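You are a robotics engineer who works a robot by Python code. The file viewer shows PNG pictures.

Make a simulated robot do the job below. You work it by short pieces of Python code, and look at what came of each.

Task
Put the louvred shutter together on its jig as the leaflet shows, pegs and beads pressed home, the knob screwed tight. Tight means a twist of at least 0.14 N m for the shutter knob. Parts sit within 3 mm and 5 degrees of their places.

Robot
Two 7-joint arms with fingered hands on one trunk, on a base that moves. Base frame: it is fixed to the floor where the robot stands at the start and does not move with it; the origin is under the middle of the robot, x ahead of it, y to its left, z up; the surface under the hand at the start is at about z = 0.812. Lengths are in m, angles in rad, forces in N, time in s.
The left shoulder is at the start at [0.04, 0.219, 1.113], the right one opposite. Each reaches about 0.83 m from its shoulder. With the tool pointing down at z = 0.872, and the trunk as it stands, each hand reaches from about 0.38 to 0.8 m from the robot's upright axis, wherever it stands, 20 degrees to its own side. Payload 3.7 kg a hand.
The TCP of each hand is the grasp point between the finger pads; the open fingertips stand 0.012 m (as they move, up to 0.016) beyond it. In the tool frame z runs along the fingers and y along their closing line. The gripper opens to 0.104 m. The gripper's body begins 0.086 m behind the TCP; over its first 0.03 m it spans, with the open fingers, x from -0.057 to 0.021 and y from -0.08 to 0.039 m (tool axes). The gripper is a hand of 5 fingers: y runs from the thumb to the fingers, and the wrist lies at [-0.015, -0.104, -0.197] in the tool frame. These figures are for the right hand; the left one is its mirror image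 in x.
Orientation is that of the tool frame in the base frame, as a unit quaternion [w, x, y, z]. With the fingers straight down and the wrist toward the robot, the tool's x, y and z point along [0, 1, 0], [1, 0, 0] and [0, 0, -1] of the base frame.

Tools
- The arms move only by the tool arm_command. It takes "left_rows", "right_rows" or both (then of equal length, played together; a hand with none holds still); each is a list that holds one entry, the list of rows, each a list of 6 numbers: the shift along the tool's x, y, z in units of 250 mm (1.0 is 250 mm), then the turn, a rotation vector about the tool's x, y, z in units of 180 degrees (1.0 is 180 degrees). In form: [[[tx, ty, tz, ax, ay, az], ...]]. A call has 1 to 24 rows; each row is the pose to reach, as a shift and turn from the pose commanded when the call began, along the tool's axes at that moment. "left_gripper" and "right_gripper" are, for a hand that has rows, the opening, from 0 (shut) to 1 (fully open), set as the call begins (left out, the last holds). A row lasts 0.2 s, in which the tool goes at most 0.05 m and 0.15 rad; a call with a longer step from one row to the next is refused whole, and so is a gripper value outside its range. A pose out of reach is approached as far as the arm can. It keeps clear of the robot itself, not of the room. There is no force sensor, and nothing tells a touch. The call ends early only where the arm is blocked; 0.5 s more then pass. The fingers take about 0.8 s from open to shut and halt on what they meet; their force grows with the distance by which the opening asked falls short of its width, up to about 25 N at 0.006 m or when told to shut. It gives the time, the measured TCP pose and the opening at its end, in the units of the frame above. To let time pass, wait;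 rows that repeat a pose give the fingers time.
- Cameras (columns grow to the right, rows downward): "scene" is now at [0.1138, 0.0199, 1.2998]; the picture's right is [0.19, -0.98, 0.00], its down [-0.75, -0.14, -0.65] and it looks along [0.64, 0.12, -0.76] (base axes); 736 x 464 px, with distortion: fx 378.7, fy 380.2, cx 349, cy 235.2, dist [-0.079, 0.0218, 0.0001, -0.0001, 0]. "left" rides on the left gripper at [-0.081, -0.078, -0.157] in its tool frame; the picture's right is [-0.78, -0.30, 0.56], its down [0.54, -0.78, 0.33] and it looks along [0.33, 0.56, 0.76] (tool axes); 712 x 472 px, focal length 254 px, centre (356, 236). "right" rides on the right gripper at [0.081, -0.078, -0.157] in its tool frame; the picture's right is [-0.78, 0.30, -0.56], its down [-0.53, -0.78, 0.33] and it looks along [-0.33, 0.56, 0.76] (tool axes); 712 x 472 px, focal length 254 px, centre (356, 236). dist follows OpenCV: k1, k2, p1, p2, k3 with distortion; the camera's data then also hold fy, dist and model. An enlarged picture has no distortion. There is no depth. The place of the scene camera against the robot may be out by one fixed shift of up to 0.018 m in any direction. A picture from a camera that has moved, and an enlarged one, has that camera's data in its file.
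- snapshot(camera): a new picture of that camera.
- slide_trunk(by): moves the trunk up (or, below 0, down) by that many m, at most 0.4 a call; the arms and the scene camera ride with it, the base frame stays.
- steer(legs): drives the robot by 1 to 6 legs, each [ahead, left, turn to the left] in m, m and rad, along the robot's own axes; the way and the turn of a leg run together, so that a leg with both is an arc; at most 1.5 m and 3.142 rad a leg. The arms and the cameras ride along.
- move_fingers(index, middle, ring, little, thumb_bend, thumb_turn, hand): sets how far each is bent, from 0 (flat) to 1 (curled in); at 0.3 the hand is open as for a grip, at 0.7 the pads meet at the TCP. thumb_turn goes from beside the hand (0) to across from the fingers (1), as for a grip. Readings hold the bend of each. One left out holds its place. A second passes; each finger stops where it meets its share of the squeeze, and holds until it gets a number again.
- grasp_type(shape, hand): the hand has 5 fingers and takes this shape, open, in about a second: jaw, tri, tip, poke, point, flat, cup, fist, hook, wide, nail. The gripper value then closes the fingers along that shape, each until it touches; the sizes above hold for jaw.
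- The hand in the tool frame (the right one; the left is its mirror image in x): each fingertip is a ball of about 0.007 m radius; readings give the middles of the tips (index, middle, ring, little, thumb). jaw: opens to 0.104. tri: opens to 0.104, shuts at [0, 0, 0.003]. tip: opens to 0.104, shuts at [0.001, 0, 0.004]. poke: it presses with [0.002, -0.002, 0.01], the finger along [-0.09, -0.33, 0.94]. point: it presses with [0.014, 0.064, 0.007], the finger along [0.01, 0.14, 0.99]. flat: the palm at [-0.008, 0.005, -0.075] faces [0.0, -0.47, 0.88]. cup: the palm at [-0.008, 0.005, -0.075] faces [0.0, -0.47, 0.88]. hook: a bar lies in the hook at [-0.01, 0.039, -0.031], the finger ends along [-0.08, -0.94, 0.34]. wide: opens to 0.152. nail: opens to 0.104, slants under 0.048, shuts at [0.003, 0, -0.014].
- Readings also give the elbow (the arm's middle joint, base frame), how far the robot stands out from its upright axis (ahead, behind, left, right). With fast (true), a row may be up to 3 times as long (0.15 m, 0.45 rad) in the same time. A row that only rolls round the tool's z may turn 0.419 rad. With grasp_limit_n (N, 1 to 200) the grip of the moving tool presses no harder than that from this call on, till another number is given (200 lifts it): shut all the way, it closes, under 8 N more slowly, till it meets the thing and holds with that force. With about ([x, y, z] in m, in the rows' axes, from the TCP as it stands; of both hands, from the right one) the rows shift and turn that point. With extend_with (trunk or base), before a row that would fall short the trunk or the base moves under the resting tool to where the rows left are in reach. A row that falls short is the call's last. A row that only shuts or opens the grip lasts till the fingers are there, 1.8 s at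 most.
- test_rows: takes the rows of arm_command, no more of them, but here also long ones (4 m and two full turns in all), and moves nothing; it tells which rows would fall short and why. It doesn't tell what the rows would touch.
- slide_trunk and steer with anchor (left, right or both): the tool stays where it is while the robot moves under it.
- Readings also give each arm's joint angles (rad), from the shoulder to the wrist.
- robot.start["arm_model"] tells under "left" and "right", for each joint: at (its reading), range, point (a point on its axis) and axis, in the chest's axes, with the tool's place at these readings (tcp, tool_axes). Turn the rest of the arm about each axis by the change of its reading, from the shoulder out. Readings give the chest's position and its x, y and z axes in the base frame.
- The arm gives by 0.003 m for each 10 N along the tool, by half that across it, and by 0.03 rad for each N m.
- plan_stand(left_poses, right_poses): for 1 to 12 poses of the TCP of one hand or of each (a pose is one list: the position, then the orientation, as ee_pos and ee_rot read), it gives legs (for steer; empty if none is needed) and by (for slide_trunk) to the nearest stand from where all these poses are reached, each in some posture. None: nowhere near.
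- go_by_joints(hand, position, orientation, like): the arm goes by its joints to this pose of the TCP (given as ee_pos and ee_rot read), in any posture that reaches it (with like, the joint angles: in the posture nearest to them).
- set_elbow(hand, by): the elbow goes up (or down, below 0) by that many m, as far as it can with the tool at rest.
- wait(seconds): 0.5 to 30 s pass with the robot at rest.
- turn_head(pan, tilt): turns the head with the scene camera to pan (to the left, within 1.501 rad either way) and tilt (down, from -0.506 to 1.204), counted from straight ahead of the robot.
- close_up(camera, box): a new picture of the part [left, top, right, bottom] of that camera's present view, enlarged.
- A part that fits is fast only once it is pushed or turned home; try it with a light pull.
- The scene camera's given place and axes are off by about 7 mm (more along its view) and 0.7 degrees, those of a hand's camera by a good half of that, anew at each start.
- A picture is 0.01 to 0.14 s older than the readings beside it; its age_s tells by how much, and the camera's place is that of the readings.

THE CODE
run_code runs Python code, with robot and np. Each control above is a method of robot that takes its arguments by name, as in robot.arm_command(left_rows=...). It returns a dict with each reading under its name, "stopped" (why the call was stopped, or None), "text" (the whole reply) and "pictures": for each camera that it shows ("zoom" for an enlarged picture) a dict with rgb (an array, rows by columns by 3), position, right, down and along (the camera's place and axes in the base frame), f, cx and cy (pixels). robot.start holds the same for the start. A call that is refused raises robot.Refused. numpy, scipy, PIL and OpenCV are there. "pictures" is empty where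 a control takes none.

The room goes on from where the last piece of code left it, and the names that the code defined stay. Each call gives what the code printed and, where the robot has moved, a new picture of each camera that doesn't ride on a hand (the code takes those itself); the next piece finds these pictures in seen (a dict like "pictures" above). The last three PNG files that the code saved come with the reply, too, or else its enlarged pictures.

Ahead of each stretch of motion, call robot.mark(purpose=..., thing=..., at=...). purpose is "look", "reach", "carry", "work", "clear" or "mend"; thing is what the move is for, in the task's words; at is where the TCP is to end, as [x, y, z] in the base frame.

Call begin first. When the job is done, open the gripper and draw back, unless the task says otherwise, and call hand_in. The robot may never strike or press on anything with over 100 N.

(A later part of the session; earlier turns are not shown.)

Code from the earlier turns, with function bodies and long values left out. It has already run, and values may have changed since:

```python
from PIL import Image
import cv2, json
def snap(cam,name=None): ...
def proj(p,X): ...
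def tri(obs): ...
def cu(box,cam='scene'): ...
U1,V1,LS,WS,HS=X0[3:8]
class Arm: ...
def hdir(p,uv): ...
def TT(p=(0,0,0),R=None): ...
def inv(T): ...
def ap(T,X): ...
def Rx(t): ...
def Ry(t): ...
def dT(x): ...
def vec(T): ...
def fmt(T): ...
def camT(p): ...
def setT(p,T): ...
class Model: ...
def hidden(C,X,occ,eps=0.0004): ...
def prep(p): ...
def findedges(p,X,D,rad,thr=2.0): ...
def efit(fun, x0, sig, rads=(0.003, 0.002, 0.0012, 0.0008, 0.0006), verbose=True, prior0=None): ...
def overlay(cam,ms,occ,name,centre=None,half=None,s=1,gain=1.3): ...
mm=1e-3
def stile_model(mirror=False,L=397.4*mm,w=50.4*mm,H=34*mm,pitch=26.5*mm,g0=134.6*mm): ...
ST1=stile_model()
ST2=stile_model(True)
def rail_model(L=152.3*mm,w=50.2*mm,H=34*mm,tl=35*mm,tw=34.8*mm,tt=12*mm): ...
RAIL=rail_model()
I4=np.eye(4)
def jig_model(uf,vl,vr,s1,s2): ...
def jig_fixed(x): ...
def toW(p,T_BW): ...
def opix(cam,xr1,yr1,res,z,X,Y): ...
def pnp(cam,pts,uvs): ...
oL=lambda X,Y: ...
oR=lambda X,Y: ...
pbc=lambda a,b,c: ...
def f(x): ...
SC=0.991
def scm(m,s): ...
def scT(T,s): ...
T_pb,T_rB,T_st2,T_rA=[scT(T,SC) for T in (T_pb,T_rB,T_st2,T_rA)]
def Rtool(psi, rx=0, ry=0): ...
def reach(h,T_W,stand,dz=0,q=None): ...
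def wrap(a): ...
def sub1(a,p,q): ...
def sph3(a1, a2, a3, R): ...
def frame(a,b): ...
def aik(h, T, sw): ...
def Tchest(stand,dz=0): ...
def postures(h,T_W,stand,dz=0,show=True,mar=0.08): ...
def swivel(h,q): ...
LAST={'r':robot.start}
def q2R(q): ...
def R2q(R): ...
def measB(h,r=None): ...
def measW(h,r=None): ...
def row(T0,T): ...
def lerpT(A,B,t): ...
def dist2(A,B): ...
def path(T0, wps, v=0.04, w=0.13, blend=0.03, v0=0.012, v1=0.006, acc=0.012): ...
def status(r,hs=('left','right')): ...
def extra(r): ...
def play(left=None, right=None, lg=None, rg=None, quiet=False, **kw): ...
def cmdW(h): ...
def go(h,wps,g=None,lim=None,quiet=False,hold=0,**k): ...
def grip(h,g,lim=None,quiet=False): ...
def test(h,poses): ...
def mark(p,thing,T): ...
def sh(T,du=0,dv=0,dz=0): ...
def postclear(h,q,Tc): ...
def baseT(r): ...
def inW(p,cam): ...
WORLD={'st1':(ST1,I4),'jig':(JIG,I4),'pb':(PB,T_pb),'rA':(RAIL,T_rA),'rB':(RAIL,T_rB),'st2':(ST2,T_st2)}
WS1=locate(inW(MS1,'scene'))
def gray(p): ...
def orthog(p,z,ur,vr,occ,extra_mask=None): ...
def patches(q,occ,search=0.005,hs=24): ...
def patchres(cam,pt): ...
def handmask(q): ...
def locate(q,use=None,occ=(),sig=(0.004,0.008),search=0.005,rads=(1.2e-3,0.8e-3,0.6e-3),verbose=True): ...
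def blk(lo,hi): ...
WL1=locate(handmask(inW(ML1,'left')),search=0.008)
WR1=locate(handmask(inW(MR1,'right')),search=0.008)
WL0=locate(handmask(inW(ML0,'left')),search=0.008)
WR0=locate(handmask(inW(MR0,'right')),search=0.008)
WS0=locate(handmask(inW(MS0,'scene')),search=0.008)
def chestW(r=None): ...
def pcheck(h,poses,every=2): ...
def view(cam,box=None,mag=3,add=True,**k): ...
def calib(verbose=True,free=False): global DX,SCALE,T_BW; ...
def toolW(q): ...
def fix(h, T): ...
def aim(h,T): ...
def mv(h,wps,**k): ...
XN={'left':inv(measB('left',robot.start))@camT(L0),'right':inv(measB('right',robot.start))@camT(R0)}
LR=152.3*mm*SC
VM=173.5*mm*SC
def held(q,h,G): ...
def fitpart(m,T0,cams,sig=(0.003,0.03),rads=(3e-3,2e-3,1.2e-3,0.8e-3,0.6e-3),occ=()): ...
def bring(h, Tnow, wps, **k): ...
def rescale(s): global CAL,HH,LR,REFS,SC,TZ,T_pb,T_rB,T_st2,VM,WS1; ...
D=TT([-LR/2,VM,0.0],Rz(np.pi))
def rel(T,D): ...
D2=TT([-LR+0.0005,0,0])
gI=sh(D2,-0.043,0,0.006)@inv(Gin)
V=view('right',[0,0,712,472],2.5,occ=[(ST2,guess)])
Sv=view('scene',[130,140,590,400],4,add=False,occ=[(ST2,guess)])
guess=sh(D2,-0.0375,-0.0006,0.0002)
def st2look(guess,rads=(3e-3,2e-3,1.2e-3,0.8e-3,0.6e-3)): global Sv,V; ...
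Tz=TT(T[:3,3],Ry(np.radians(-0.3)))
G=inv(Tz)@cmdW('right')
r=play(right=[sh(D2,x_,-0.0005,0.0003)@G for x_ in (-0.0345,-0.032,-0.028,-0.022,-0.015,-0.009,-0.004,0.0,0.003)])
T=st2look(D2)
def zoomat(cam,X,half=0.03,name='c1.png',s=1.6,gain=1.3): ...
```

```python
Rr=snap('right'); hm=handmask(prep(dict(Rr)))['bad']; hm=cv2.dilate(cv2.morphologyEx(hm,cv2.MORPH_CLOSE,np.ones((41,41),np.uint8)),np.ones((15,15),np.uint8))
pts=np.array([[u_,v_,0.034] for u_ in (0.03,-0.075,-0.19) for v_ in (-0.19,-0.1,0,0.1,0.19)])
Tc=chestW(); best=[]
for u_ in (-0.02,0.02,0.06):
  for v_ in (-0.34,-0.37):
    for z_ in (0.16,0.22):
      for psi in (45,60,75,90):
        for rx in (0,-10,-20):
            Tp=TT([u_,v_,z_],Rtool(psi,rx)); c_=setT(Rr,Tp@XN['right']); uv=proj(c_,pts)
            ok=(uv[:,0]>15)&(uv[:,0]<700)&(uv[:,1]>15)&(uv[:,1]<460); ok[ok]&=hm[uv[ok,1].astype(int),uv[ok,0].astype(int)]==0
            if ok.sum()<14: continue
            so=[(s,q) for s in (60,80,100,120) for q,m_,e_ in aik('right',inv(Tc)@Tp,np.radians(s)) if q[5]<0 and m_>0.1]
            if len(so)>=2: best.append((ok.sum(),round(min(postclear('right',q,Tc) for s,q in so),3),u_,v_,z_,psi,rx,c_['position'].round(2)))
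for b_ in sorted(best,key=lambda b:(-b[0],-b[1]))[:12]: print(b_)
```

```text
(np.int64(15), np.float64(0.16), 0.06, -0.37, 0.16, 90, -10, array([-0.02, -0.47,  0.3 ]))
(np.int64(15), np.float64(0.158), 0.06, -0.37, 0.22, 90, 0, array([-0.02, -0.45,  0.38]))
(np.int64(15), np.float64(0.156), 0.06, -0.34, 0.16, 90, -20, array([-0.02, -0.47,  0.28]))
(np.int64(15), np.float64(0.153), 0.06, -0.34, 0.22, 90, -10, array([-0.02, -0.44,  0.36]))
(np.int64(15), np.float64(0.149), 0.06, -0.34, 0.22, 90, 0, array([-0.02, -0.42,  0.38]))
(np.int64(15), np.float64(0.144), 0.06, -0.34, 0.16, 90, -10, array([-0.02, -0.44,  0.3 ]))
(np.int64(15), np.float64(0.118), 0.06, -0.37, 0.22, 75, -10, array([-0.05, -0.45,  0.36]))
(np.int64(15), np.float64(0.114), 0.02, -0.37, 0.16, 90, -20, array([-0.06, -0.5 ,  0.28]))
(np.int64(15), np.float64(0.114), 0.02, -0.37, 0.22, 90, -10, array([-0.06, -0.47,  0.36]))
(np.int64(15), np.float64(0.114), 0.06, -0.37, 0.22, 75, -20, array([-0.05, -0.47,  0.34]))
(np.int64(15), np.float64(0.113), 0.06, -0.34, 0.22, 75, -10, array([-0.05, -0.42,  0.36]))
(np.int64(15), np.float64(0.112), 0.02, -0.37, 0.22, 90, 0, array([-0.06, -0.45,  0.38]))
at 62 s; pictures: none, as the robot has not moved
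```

```python
C0=cmdW('right')
r=play(right=[sh(C0,0.003,0,-0.0005),sh(C0,0.006,0,-0.001),sh(C0,0.006,0,-0.001),sh(C0,0.001,0,-0.001),sh(C0,-0.0025,0,-0.001)])
PARK=TT([0.06,-0.34,0.22],Rtool(90))
mark('clear','second stile',PARK)
r=grip('right',0.66,quiet=True)
WORLD['st2']=(ST2,T)
# pegs in their block, from the first scene mosaic
PEG0=[(np.array(q)-[U1,V1,0.812])*SC for q in ([0.6179,0.4003,0.8338],[0.6179,0.3544,0.8338],[0.6178,0.3086,0.8338],[0.6178,0.2624,0.8338])][::-1]
print(PEG0, T_pb[:3,3])
gP=TT(PEG0[0]+[0,0,0.0125],Rtool(-20))
pr=path(cmdW('right'),[(sh(cmdW('right'),0.002,0,0.055),0.025),aim('right',TT([0.02,-0.07,0.14],Rtool(25))),aim('right',TT([0.085,-0.22,0.19],Rtool(68))),aim('right',PARK)],blend=0.05)
pl=path(cmdW('left'),[sh(gP,-0.02,0,0.12),(sh(gP,0,0,0.035),0.02)],v=0.025)
print(len(pr),len(pl)); pcheck('right',pr,3); pcheck('left',pl,3); print(test('right',pr[:24])[:200]); print(test('left',pl)[:200])
```

```text
["right joints allow a turn about the tool's z of: [1.047, -1.571]"]
t 63.8 stopped None out [0.437, 0.376, 0.599, 0.329] chest z 1.1102
  right W [-174.1   -1.8   27.2] err [ 1.1 -0.6  0.8] [-0.06 -0.2  -0.09] grip 0.0383 q [ 1.71  0.17 -1.96  2.32  0.9  -1.6   2.22] elb [-0.14 -0.25  0.33]
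[array([-0.0128,  0.3882,  0.0215]), array([-0.0128,  0.4337,  0.0215]), array([-0.0127,  0.4788,  0.0215]), array([-0.0127,  0.524 ,  0.0215])] [-0.0152  0.4512 -0.0118]
18 14
0 [-0.175 -0.001  0.038] D 0.280 e 0.0000 sw 107 [ 1.73  0.17 -1.94  2.32  0.93 -1.6   2.21] sw 80..160 post min 0.207
3 [-0.12  -0.021  0.097] D 0.294 e 0.0001 sw 108 [ 1.86  0.4  -1.84  2.27  1.04 -1.42  1.84] sw 70..170 post min 0.190
6 [-0.013 -0.06   0.13 ] D 0.371 e 0.0001 sw 105 [ 1.89  0.61 -1.85  1.97  1.18 -1.05  1.15] sw 30..140 post min 0.160
9 [ 0.046 -0.133  0.16 ] D 0.442 e 0.0000 sw 99 [ 1.86  0.77 -1.79  1.66  1.68 -0.9   0.17] sw 10..130 post min 0.135
12 [ 0.077 -0.212  0.186] D 0.521 e 0.0001 sw 90 [ 1.77  0.77 -1.62  1.23  2.09 -1.19 -0.71] sw 20..130 post min 0.136
15 [ 0.065 -0.314  0.213] D 0.578 e 0.0001 sw 85 [ 1.77  0.73 -1.56  0.79  2.21 -1.65 -1.32] sw 40..120 post min 0.142
17 [ 0.059 -0.342  0.22 ] D 0.593 e 0.0000 sw 84 [ 1.79  0.69 -1.56  0.62  2.21 -1.79 -1.49] sw 50..120 post min 0.149
0 [-0.132  0.378  0.324] D 0.361 e 0.0000 sw 79 [ 0.23  1.81  0.43  2.01  1.78 -1.47  0.51] sw 50..130 elbow v max 0.532
3 [-0.096  0.382  0.263] D 0.362 e 0.0000 sw 82 [ 0.09  1.74  0.36  2.01  1.7  -1.3   0.38] sw 40..130 elbow v max 0.535
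6 [-0.06   0.385  0.2  ] D 0.379 e 0.0000 sw 93 [-0.14  1.78  0.33  1.94  1.71 -1.03  0.19] sw 30..140 elbow v max 0.534
9 [-0.028  0.388  0.134] D 0.403 e 0.0000 sw 106 [-0.45  1.86  0.35  1.83  1.79 -0.75  0.02] sw 20..140 elbow v max 0.532
12 [-0.015  0.388  0.077] D 0.414 e 0.0000 sw 115 [-0.66  1.93  0.36  1.79  1.78 -0.55  0.01] sw 0..160 elbow v max 0.529
13 [-0.013  0.388  0.069] D 0.416 e 0.0001 sw 116 [-0.7   1.94  0.37  1.78  1.78 -0.52  0.01] sw 0..160 elbow v max 0.528
every row is in reach
right fingertips at the last pose, as now bent (base frame): [[0.752, -0.256, 1.029], [0.769, -0.252, 1.029], [0.796, -0.296, 1.09], [0.808, -0.295, 1.098], [0.779, -0.336, 1.03]
every row is in reach
left fingertips at the last pose, as now bent (base frame): [[0.583, 0.383, 0.88], [0.586, 0.4, 0.879], [0.588, 0.417, 0.883], [0.587, 0.432, 0.902], [0.467, 0.402, 0.881]]
at 65 s; pictures: scene
```

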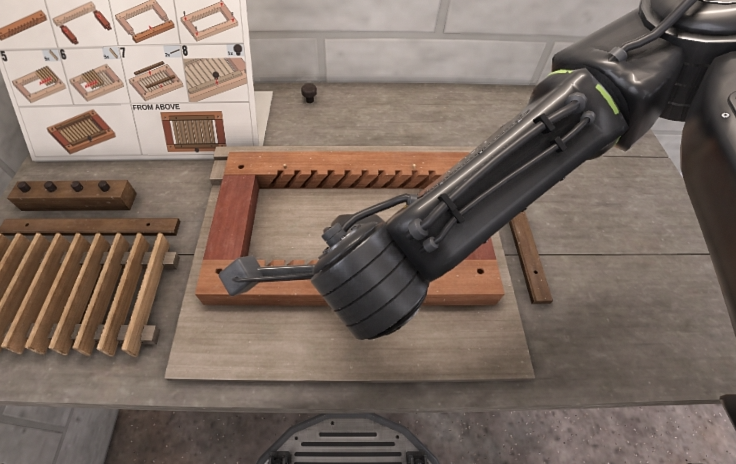

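```python
gP=TT([-0.0152,0.3882,0.0215+0.0125],Rtool(-20))
mark('reach','peg',gP)
r=robot.grasp_type(shape='tri',hand='left'); LAST['r']=r
pl=path(cmdW('left'),[sh(gP,-0.02,0,0.12),(sh(gP,0,0,0.03),0.02)],v=0.021)
r=play(left=pl,right=pr,lg=0.32); print(r['left_fingertips'])
Lv=view('left',[100,0,712,472],2.5,use=['jig','pb','st1']); Rv=view('right',[0,0,600,472],3.5,use=['jig','pb','st1']); Sv=view('scene',[0,130,590,400],4.5,use=['jig','pb','st1'])
calib()
for k_,m_,D_ in (('st1',ST1,I4),('st2',ST2,D2),('rA',RAIL,TT([-LR/2,-VM,0])),('rB',RAIL,D)):
    T0=WORLD.pop(k_)[1]; T=fitpart(m_,T0,[Sv,Rv,Lv],sig=(0.002,0.01),rads=(1.5e-3,1.2e-3,0.8e-3,0.6e-3)); WORLD[k_]=(m_,T); print(k_,rel(T,D_))
al=list(WORLD.values()); overlay(Lv,al,al,'c1.png'); overlay(Rv,al,al,'c2.png')
```

```text
["left joints allow a turn about the tool's z of: [1.396, 0.0]", "right joints allow a turn about the tool's z of: [3.84, -0.175]"]
t 70.8 stopped None out [0.622, 0.372, 0.586, 0.501] chest z 1.1144
  left W [-17.2 387.6  64.7] err [-2.  -0.6  0.7] [-0.13  0.03  0.15] grip 0.0334 q [-0.69  1.92  0.34  1.8   1.75 -0.5   0.03] elb [-0.37  0.51  0.38]
  right W [  60.2 -342.5  221.8] err [ 0.7 -0.8  2.1] [-0.01 -0.2  -0.06] grip 0.0684 q [ 1.77  0.71 -1.5   0.66  2.17 -1.79 -1.47] elb [-0.21 -0.41  0.35]
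[[-0.0083, 0.0228, 0.0037], [0.0086, 0.0225, 0.0041], [0.0254, -0.0067, -0.0551], [0.0358, -0.0078, -0.0619], [0.0009, -0.025, 0.0035]]
  left patches 31 (0.32) edges 346/377 (0.48 px) shiftW [-0.35 -0.83  0.29] [-0.01 -0.04 -0.05] vs patch only [-1.  -0.4  0.3 -1.4  3.7  0.5] sd [0.35 0.31 0.16 1.09 1.27 0.4 ]
  right patches 349 (0.41) edges 569/788 (0.71 px) shiftW [-0.37  0.26  1.55] [-0.04 -0.   -0.01] vs patch only [ 0.  0.  0.  0. -0.  0.] sd [0.06 0.05 0.04 0.09 0.11 0.06]
  scene patches 304 (0.24) edges 998/1074 (0.47 px) shiftW [-0.08 -0.01  0.26] [ 0.   -0.01 -0.  ] vs patch only [-0. -0. -0. -0.  0.  0.] sd [0.07 0.08 0.04 0.14 0.12 0.05]
T_BW mm [631.04  22.69 813.27] deg [-0.    0.02 13.67]
scene mm [-0.68  6.99  3.16] deg [0.84 0.15 0.05] sd [0.6 1.  1.3]
left mm [ 2.26 -0.41 -0.09] deg [0.04 0.33 0.  ] sd [1.  0.7 1.2]
right mm [0.11 4.48 1.03] deg [-0.21 -0.03  0.41] sd [0.9 0.6 1.2]
   right 1 [ 1.5 -0.2 -0.1] [0.07 0.06 0.04]
   left 1 [ 0.2  0.5 -0.2] [0.01 0.03 0.04]
   right 1 [ 0.2 -0.2 -1.3] [ 0.02  0.   -0.  ]
   scene 1 [ 0.  -0.  -0.2] [-0.  0. -0.]
 fit 636/666(0.43) 562/617(0.49) 147/159(0.52) sd [0.05 0.06 0.07 0.48 1.52 0.34]
  part mm [0.08 0.03 0.74] deg [ 0.   -0.2  -0.03]
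st1 off mm [0.08 0.03 0.74] deg [ 0.   -0.2  -0.03]
 fit 405/456(0.28) 674/692(0.22) 0/0(0.00) sd [0.04 0.06 0.06 0.38 1.3  0.2 ]
  part mm [-150.47    0.71    0.19] deg [-0.05 -0.11 -0.03]
st2 off mm [-0.94  0.71  0.19] deg [-0.05 -0.11 -0.03]
 fit 181/184(0.34) 197/205(0.18) 0/0(0.00) sd [0.08 0.07 0.07 2.34 1.23 0.87]
  part mm [ -75.62 -170.01    0.3 ] deg [0.06 0.07 0.05]
rA off mm [-0.61  0.9   0.3 ] deg [0.06 0.07 0.05]
 fit 186/186(0.26) 199/205(0.36) 99/129(0.28) sd [0.07 0.06 0.05 1.76 1.06 0.86]
  part mm [-75.37 170.45   0.35] deg [  0.12  -0.04 179.94]
rB off mm [-0.36 -0.46  0.35] deg [ 0.02  0.08 -0.06]
at 71 s; pictures: scene, c1.png, c2.png
```

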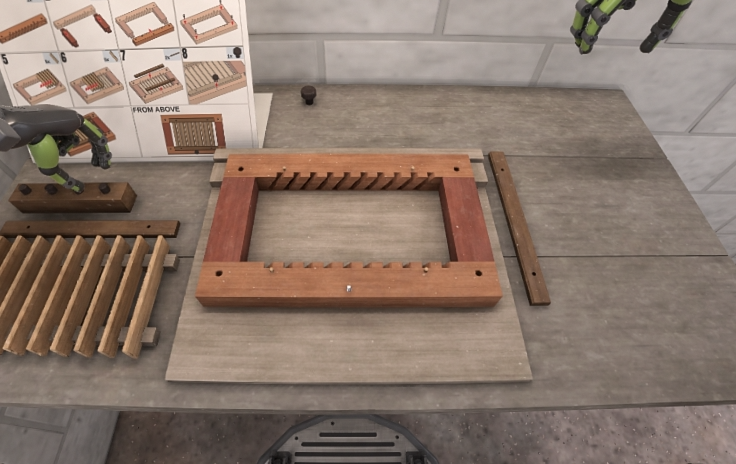

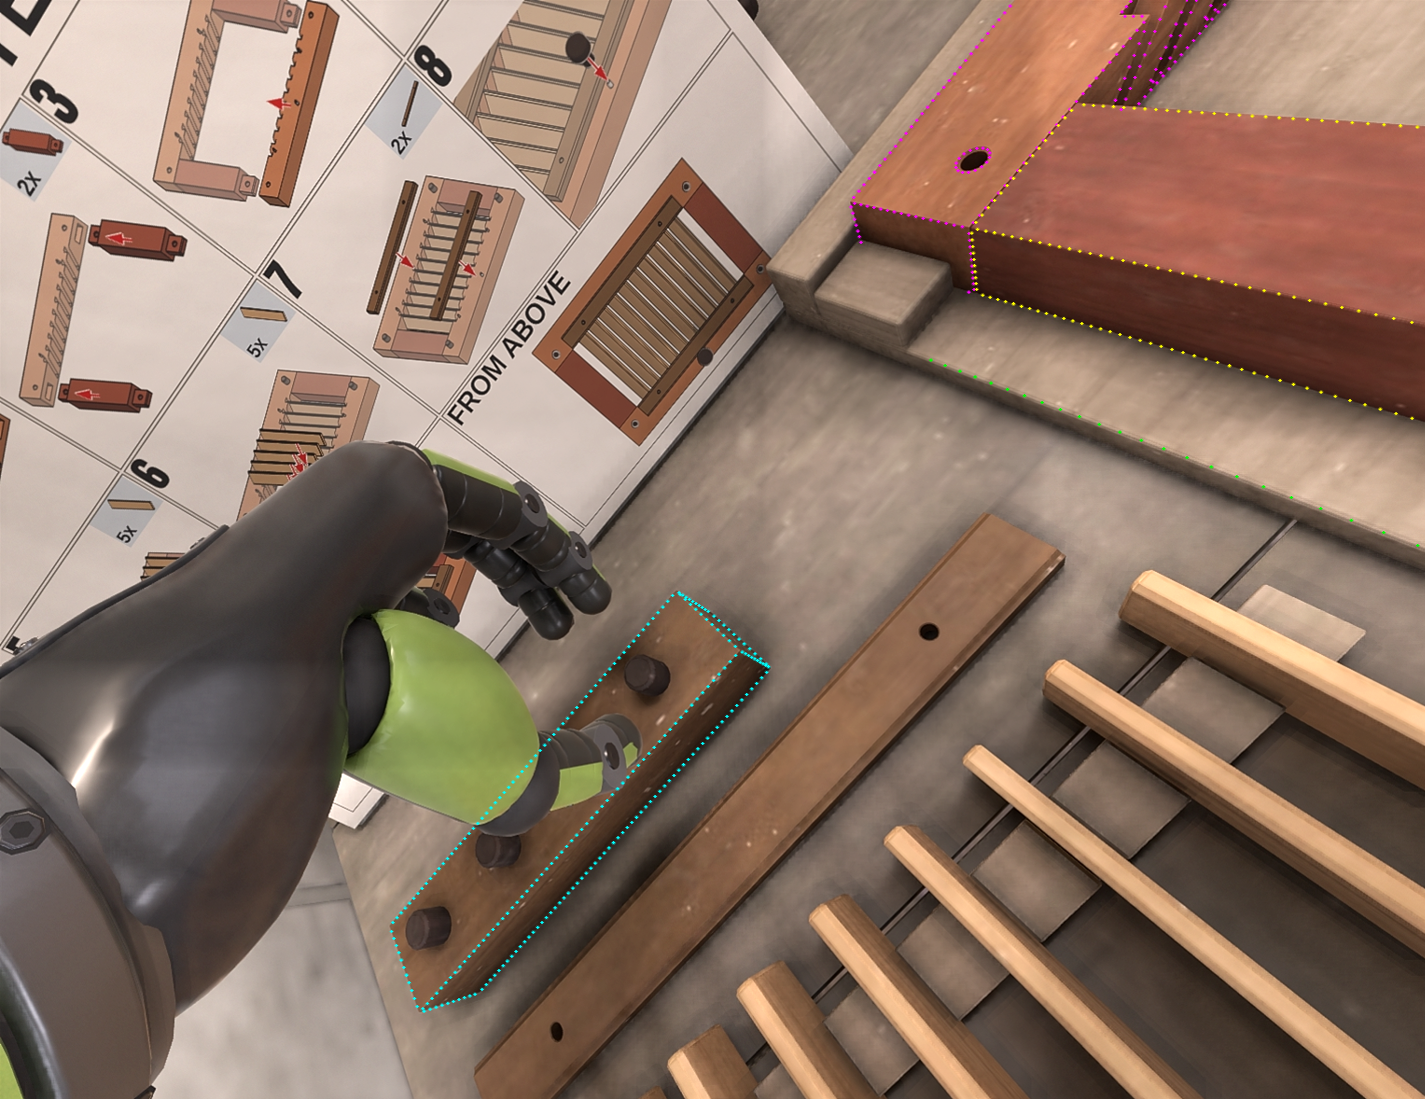

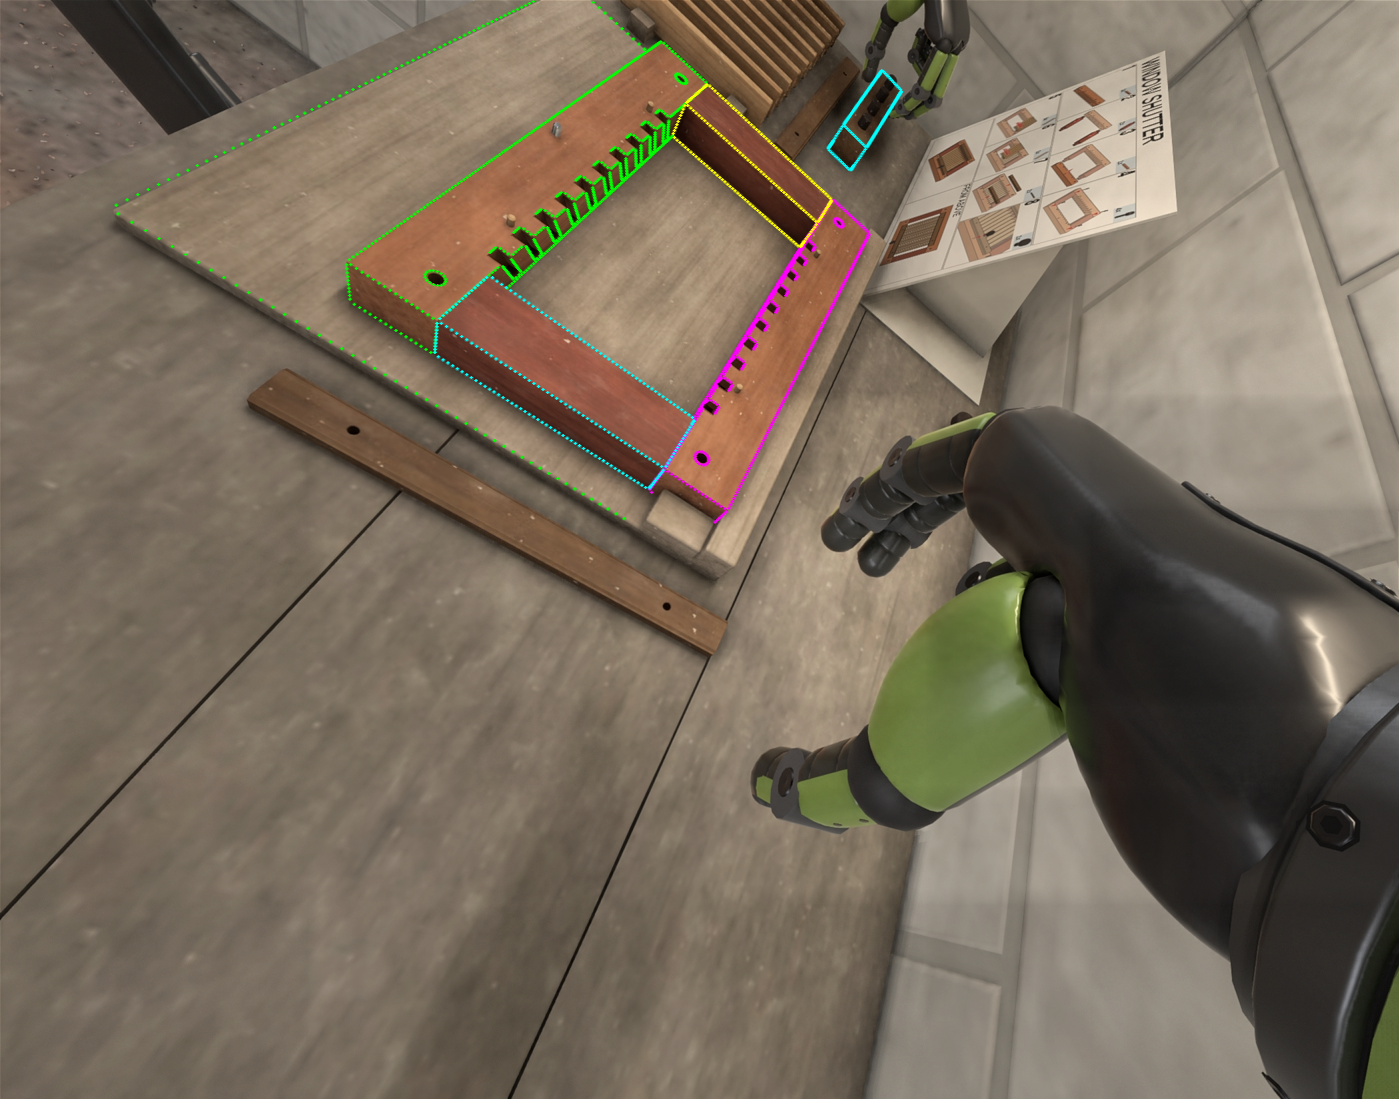

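```python
src=r'''
from scipy.spatial import ConvexHull
def hullmodel(pieces,cam,T,step=3.0):
    # pieces: list of point clouds (local), each convex; outline of their union as this camera sees it
    m=Model(); Hs=[]
    for P in pieces:
        uv=proj(cam,ap(T,P)); Hs.append((P,uv,ConvexHull(uv)))
    for k,(P,uv,H) in enumerate(Hs):
        v=H.vertices; acc=step/2
        for a,b in zip(v,np.roll(v,-1)):
            L=np.linalg.norm(uv[b]-uv[a]); d=P[b]-P[a]
            while acc<L:
                t=acc/L; q=uv[a]*(1-t)+uv[b]*t
                if not any(j!=k and (H2.equations[:,:2]@q+H2.equations[:,2]<1.5).all() for j,(_,_,H2) in enumerate(Hs)): m.P.append(P[a]+d*t); m.D.append(d/np.linalg.norm(d))
                acc+=step
            acc-=L
    return m.done()
def rings(prof,n=48):
    t=np.arange(n)*2*np.pi/n; return np.vstack([np.c_[r*np.cos(t),r*np.sin(t),np.full(n,z)] for r,z in prof])
def fithull(pieces,T0,cams,sig,rads=(3e-3,2e-3,1.2e-3,0.8e-3,0.6e-3),occ=None,name=None,half=0.03,nomask=True,verbose=True):
    al=list(WORLD.values()) if occ is None else occ; T=T0
    if nomask:
        cs=[]
        for c in cams:
            c=dict(c); im=cv2.blur(c['rgb'].astype(np.float32),(5,5)); r,g,b=im[...,0],im[...,1],im[...,2]
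            c['bad']=cv2.dilate((((g>r*1.02)&(g>b*1.25))|(r+g+b<6)).astype(np.uint8),np.ones((9,9),np.uint8)); cs.append(c)
        cams=cs
    x=np.zeros(6)
    for k,rad in enumerate(rads):
        ms=[hullmodel(pieces,c,T0@dT(x)) for c in cams]
        x,cov=efit(lambda y:[(c,[(m,T0@dT(y))],al) for c,m in zip(cams,ms)],x,sig,rads=(rad,),verbose=verbose and k==len(rads)-1,prior0=np.zeros(6))
    T=T0@dT(x)
    if name:
        ims=[]
        for c in cams:
            hp=int(half*c['f']/((T[:3,3]-c['position'])@c['along'])); overlay(c,[(hullmodel(pieces,c,T),T)],al,'tmp.png',T[:3,3],(hp,hp),250/hp,gain=1.8); ims.append(np.array(Image.open('tmp.png').resize((500,500))))
        Image.fromarray(np.hstack(ims)).save(name); import os; os.remove('tmp.png')
    return T
'''
exec(src); open('lib6.py','w').write(src)
HEAD=rings([(7.6*mm,0),(7.6*mm,10.6*mm),(6.4*mm,11.8*mm)])
PEGS=[]
for i,v_ in enumerate((0.3882,0.4337,0.4788,0.524)):
    T=fithull([HEAD],TT([-0.0145,v_,0.0215]),[WS0,WS1,Lv] if i!=1 else [WS0,WS1,WL1],[0.002,0.002,0.002,1e-4,1e-4,1e-4],name='c%d.png'%(i+1) if i<2 else None,half=0.016,occ=[]); PEGS.append(T); print(fmt(T))
```

```text
fit 35/47(0.62) 40/49(0.44) 28/38(0.91) sd [0.28 0.22 0.32 0.1  0.1  0.1 ]
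mm [-15.53 387.12  22.91] deg [-0.  0.  0.]
 fit 41/49(0.41) 36/51(0.53) 16/27(0.84) sd [0.33 0.28 0.36 0.1  0.1  0.1 ]
mm [-14.64 433.17  22.07] deg [-0. -0. -0.]
 fit 36/49(0.46) 43/56(0.60) 17/25(0.82) sd [0.34 0.34 0.38 0.1  0.1  0.1 ]
mm [-14.65 478.44  21.43] deg [-0. -0. -0.]
 fit 26/49(1.07) 49/60(0.42) 30/44(0.99) sd [0.32 0.39 0.37 0.1  0.1  0.1 ]
mm [-14.66 523.61  20.82] deg [-0. -0.  0.]
at 71 s; pictures: c1.png, c2.png
```

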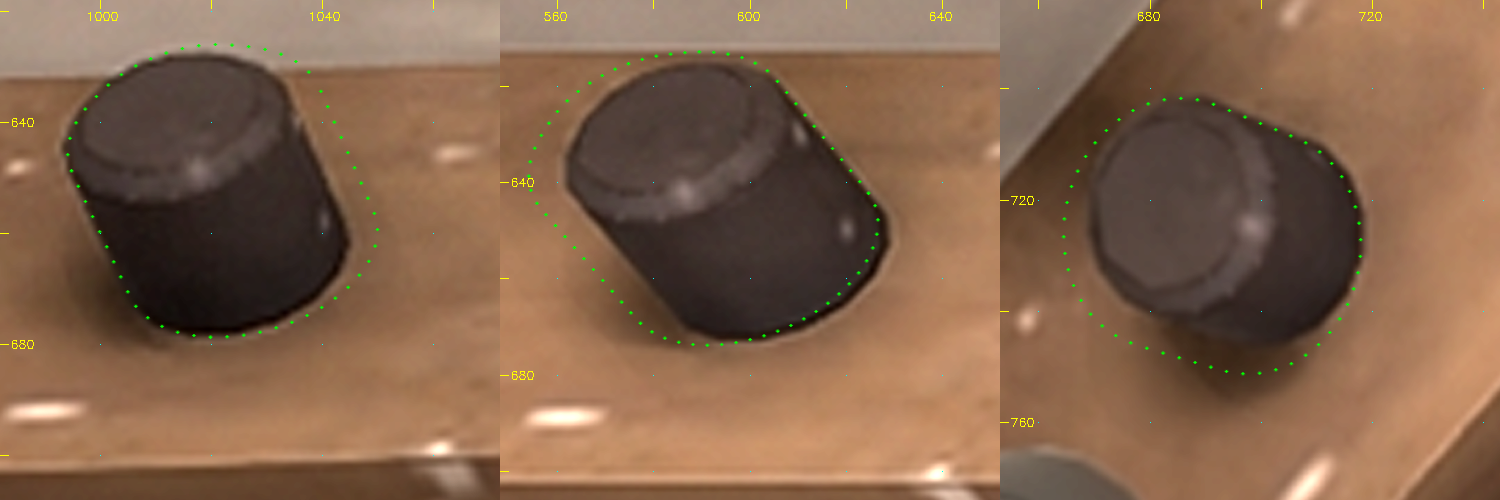

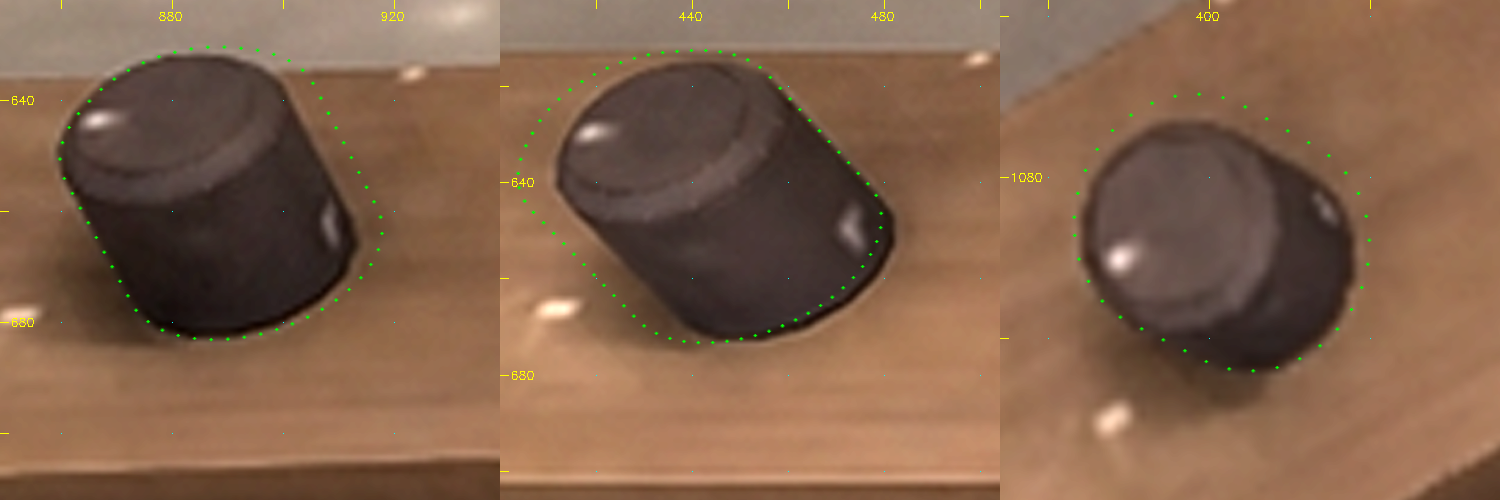

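```python
WS0,WL0,WR0,WL1,WR1=[setT(c_,scT(camT(c_),0.994)) for c_ in (WS0,WL0,WR0,WL1,WR1)]
HEAD=rings([(6.5*mm,0),(6.5*mm,10.9*mm),(5.5*mm,11.9*mm)])
PEGS=[]
for i,v_ in enumerate((0.3875,0.433,0.478,0.5235)):
    T=fithull([HEAD],TT([-0.0147,v_,0.0215]),[WS0,WS1,Lv] if i!=1 else [WS0,WS1,WL1],[0.002,0.002,0.002,1e-4,1e-4,1e-4],name='c%d.png'%(i+1) if i<1 else None,half=0.016,occ=[]); PEGS.append(T); print(fmt(T))
print('tool',rel(toolW(Lv),gP))
zoomat('left',toolW(Lv)[:3,3],0.04,'c2.png',gain=1.8); zoomat('scene',toolW(Lv)[:3,3],0.04,'c3.png',gain=1.8);
```

```text
fit 46/51(0.48) 58/62(0.30) 39/48(0.51) sd [0.19 0.15 0.22 0.1  0.1  0.1 ]
mm [-15.92 385.57  23.25] deg [-0.  0. -0.]
 fit 43/52(0.39) 57/63(0.39) 31/32(0.65) sd [0.26 0.23 0.28 0.1  0.1  0.1 ]
mm [-15.43 431.09  22.74] deg [0. 0. 0.]
 fit 49/53(0.33) 54/65(0.53) 30/40(0.56) sd [0.28 0.29 0.31 0.1  0.1  0.1 ]
mm [-15.6  475.93  22.95] deg [ 0.  0. -0.]
 fit 50/54(0.33) 53/66(0.40) 38/51(0.61) sd [0.25 0.3  0.28 0.1  0.1  0.1 ]
mm [-15.37 520.99  22.84] deg [ 0. -0.  0.]
tool off mm [-2.83  0.48 30.51] deg [-0.41  0.02  0.12]
at 71 s; pictures: c1.png, c2.png, c3.png
```

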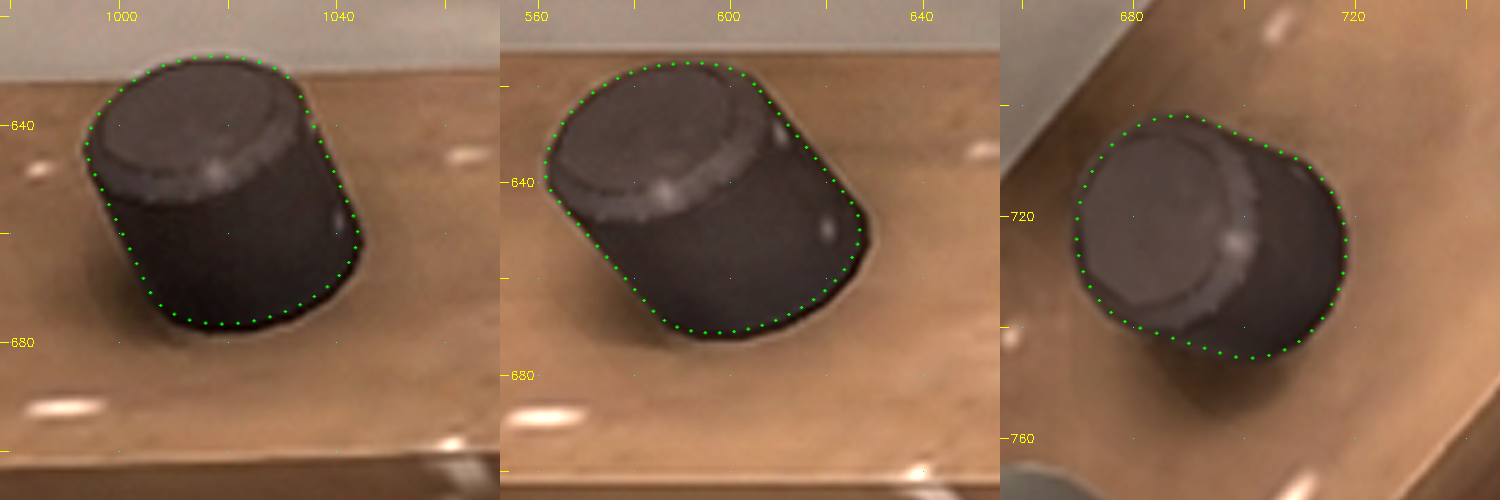

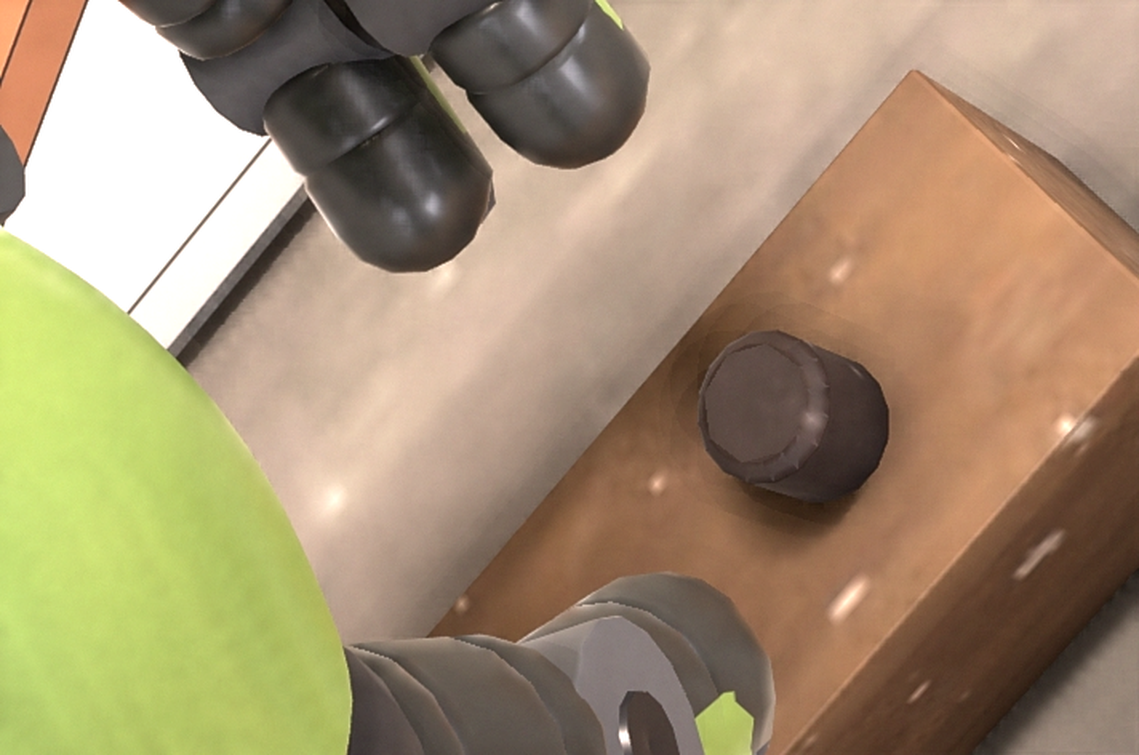

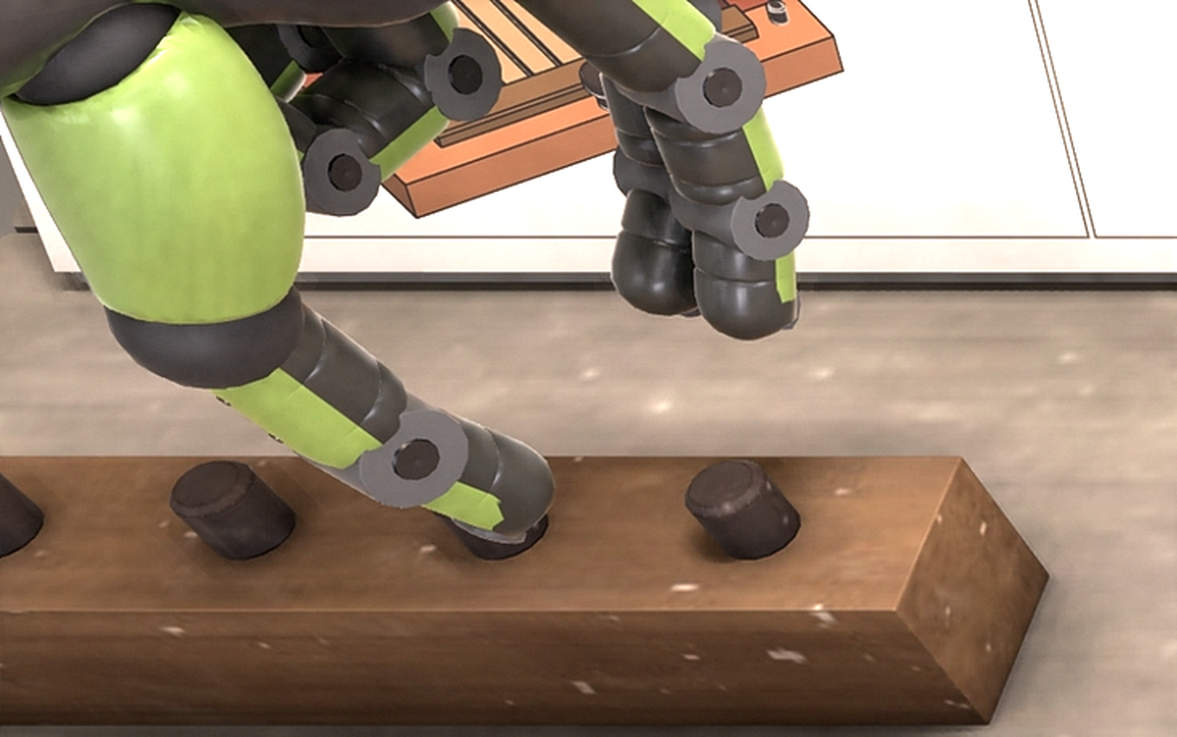

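```python
HEAD=rings([(6.5*mm,0),(6.5*mm,12*mm),(5.5*mm,13*mm)])
for T in PEGS: T[2,3]-=0.001
SPH=rings([(7e-3*np.cos(a_),7e-3*np.sin(a_)) for a_ in np.linspace(-1.5,1.5,21)],36)
def showtips(h,Tt,cams,name,half=0.04):
    tips=ap(Tt,np.array(LAST['r'][h+'_fingertips'])[[0,1,4]]); ims=[]
    for c in cams:
        hp=int(half*c['f']/((Tt[:3,3]-c['position'])@c['along'])); overlay(c,[(hullmodel([SPH],c,TT(t)),TT(t)) for t in tips],[],'tmp.png',Tt[:3,3],(hp,hp),370/hp,gain=1.8); ims.append(np.array(Image.open('tmp.png').resize((740,740))))
    Image.fromarray(np.hstack(ims)).save(name); import os; os.remove('tmp.png')
showtips('left',toolW(Lv),[Lv,Sv],'c1.png')
```

```text
at 71 s; pictures: c1.png
```

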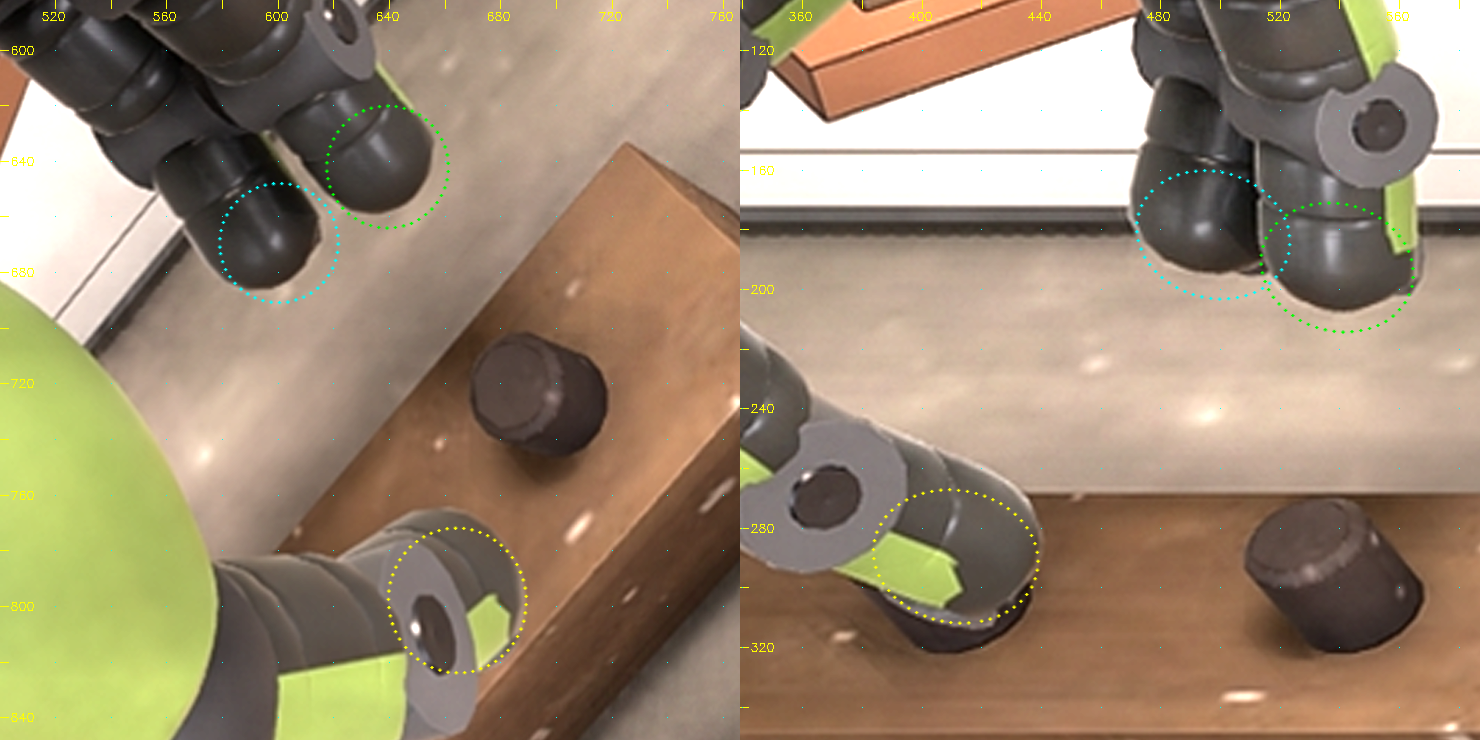

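```python
Tt=toolW(Lv); tips=np.array(LAST['r']['left_fingertips'])
for i,(a_,b_) in {0:((634.5,637.5),(540,185)),1:((594,664),(494,171.5)),4:((662,791.5),(413,286))}.items():
    X,e_=tri([(Lv,a_),(Sv,b_)]); print(i,(ap(inv(Tt),X)-tips[i])*1000,np.array(e_)*1000)
print(fmt(inv(measB('left'))@Lv['nom']),fmt(XN['left']),rel(Tt,measW('left')))
```

```text
0 [ 0.5413  1.8988 -1.2406] [0.2239 0.2239]
1 [-0.5404  0.7835 -3.9198] [0.1757 0.1757]
4 [-0.2242  1.3028 -0.6981] [0.2981 0.2981]
mm [ -80.25  -77.66 -157.69] deg [ -38.44  -38.6  -143.62] mm [ -82.43  -76.53 -157.77] deg [ -38.72  -38.42 -143.52] off mm [-0.48  1.14 -0.12] deg [-0.26 -0.   -0.04]
at 71 s; pictures: none, as the robot has not moved
```

```python
XN={'left':dT([-0.0813,-0.0779,-0.1577,*np.radians([-38.52,-38.5,-143.65])]),'right':dT([0.0813,-0.0779,-0.1577,*np.radians([-38.52,38.5,143.65])])}
fix('left',toolW(Lv))
def peggrip(i,psi): return TT([PEGS[i][0,3],PEGS[i][1,3],0.0218+0.0105],Rtool(psi))@TT([0,-0.001,0])
gP=peggrip(0,-20)
r=mv('left',[(gP,0.012)])
Lv=view('left',[200,0,712,472],2.5,add=False); print(rel(toolW(Lv),gP))
r=grip('left',0.0,lim=15); print(r['left_fingertips'])
zoomat('left',toolW(Lv)[:3,3],0.035,'c2.png',gain=1.8); zoomat('scene',toolW(Lv)[:3,3],0.035,'c3.png',gain=1.8);
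```

```text
offset [ 1.4  0.6 -0.9] [ 0.21  0.02 -0.06]
["left joints allow a turn about the tool's z of: [0.0, 0.0]"]
t 71.8 stopped None out [0.622, 0.372, 0.582, 0.5] chest z 1.1144
  left W [-16.  385.8  32.7] err [-0.6 -0.7  1.3] [0.09 0.12 0.22] grip 0.0337 q [-0.8   1.97  0.33  1.78  1.71 -0.39  0.08] elb [-0.36  0.51  0.38]
  left patches 30 (0.29) edges 392/404 (0.34 px) shiftW [ 0.25  0.62 -0.19] [-0.02  0.04 -0.1 ] vs patch only [-0.9 -0.1  0.3 -0.4  3.9  0.7] sd [0.21 0.21 0.11 0.83 0.9  0.33]
off mm [ 1.31 -0.24 -0.25] deg [0.27 0.16 0.04]
["left joints allow a turn about the tool's z of: [0.0, 0.0]"]
t 73.1 stopped None out [0.621, 0.373, 0.581, 0.501] chest z 1.1142
  left W [-16.6 385.   34. ] err [-1.2 -1.5  2.6] [0.29 0.23 0.22] grip 0.0119 q [-0.8   1.97  0.33  1.78  1.71 -0.4   0.08] elb [-0.35  0.51  0.38]
[[-0.0083, 0.0228, 0.0037], [0.0086, 0.0075, 0.0042], [0.0254, -0.0067, -0.0551], [0.0358, -0.0078, -0.0619], [-0.0004, -0.0139, 0.0039]]
at 73 s; pictures: scene, c2.png, c3.png
```

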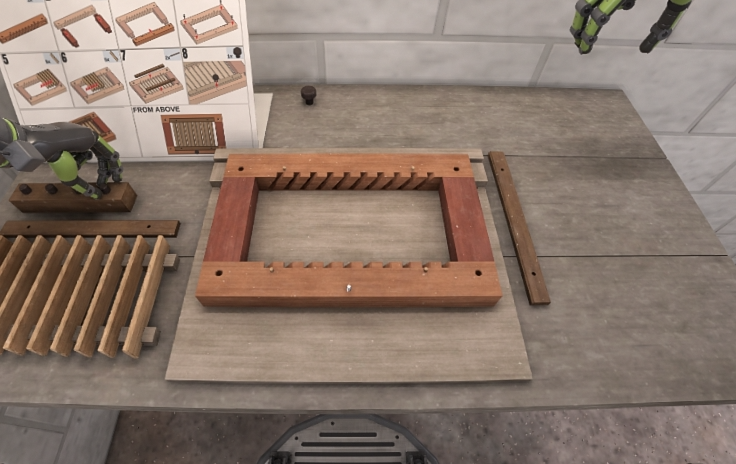

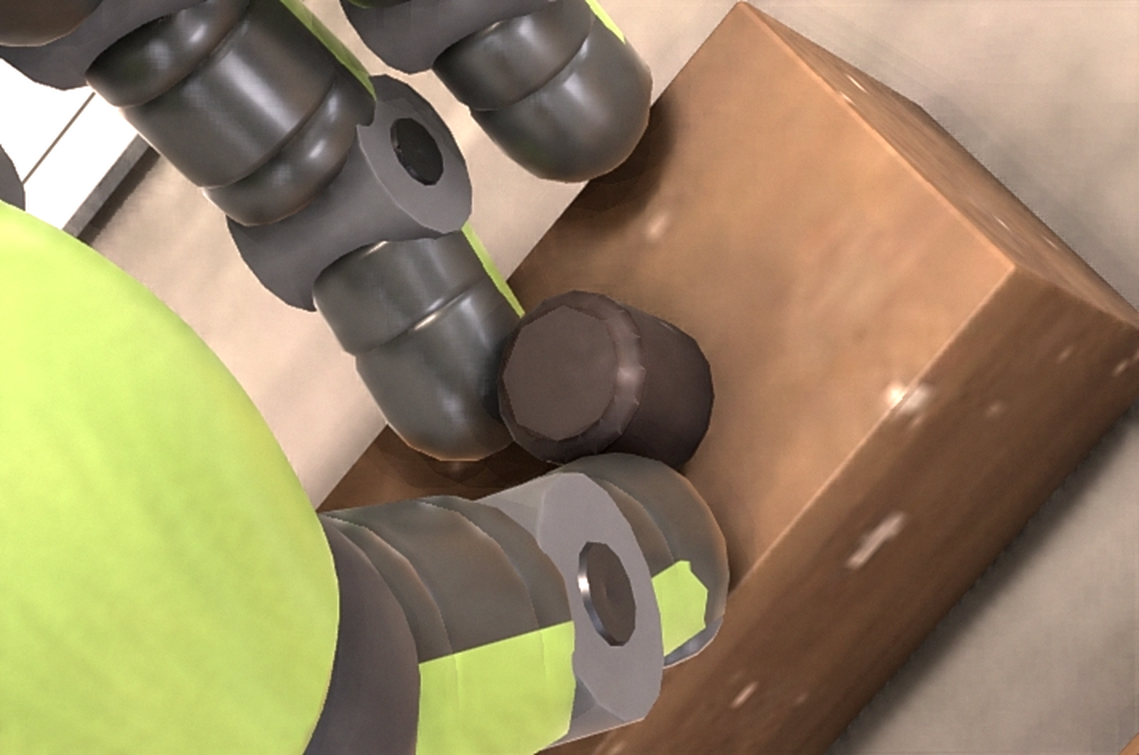

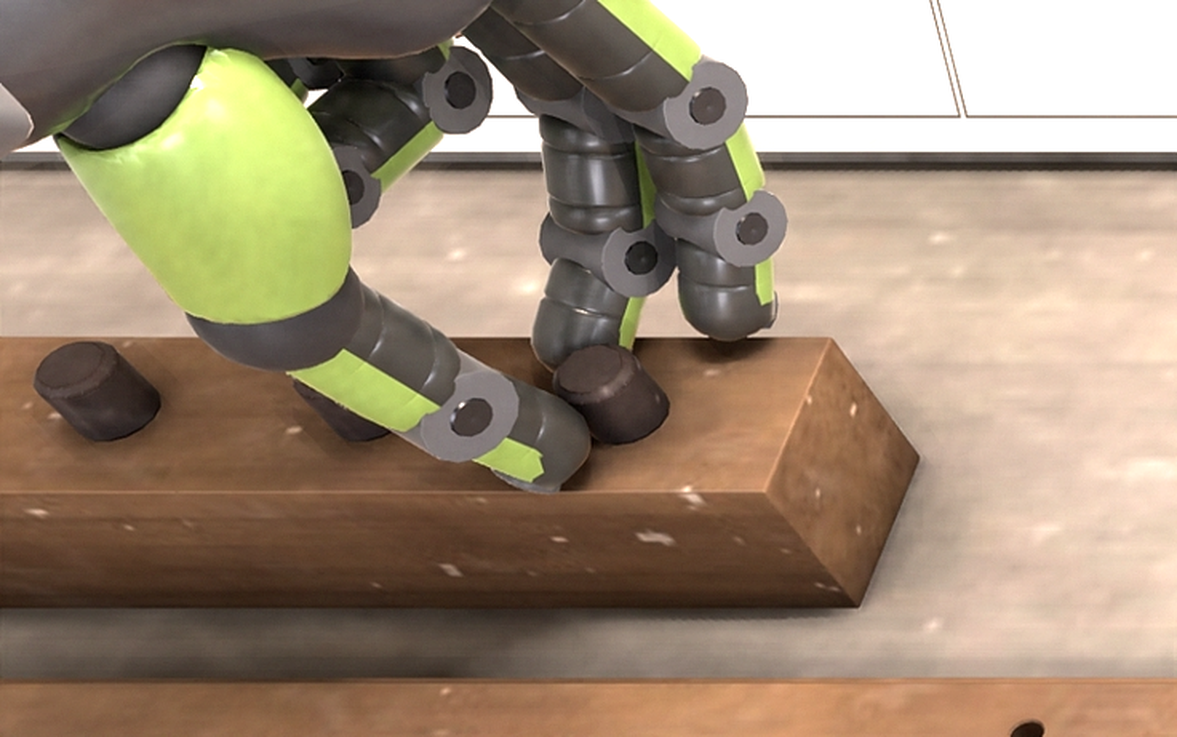

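```python
mark('mend','peg',sh(gP,0,0,0.003))
C0=cmdW('left')
r=play(left=[sh(C0,-0.001,0,0.0028)]*2,lg=0.27,quiet=True)
r=grip('left',0.0,lim=15); print(r['left_fingertips'])
Lv=view('left',[200,0,712,472],2.5,add=False); print(rel(toolW(Lv),gP))
zoomat('left',toolW(Lv)[:3,3],0.035,'c2.png',gain=1.8); zoomat('scene',toolW(Lv)[:3,3],0.035,'c3.png',gain=1.8);
```

```text
["left joints allow a turn about the tool's z of: [0.0, 0.0]"]
t 75.4 stopped None out [0.622, 0.372, 0.583, 0.5] chest z 1.115
  left W [-18.  386.2  35.1] err [-1.5 -0.3  0.9] [-0.01  0.07  0.22] grip 0.0006 q [-0.78  1.96  0.33  1.79  1.7  -0.4   0.08] elb [-0.36  0.51  0.38]
[[-0.0104, 0.0097, 0.0043], [0.009, 0.0063, 0.0038], [0.0251, -0.0067, -0.056], [0.0376, -0.008, -0.0617], [0.0017, -0.0111, 0.0027]]
  left patches 30 (0.26) edges 399/418 (0.34 px) shiftW [-0.17  0.08 -0.16] [ 0.    0.   -0.06] vs patch only [-0.7 -0.2  0.2 -0.6  2.7  0.7] sd [0.21 0.21 0.12 0.84 0.9  0.33]
off mm [0.52 0.44 2.06] deg [0.26 0.11 0.05]
at 75 s; pictures: scene, c2.png, c3.png
```

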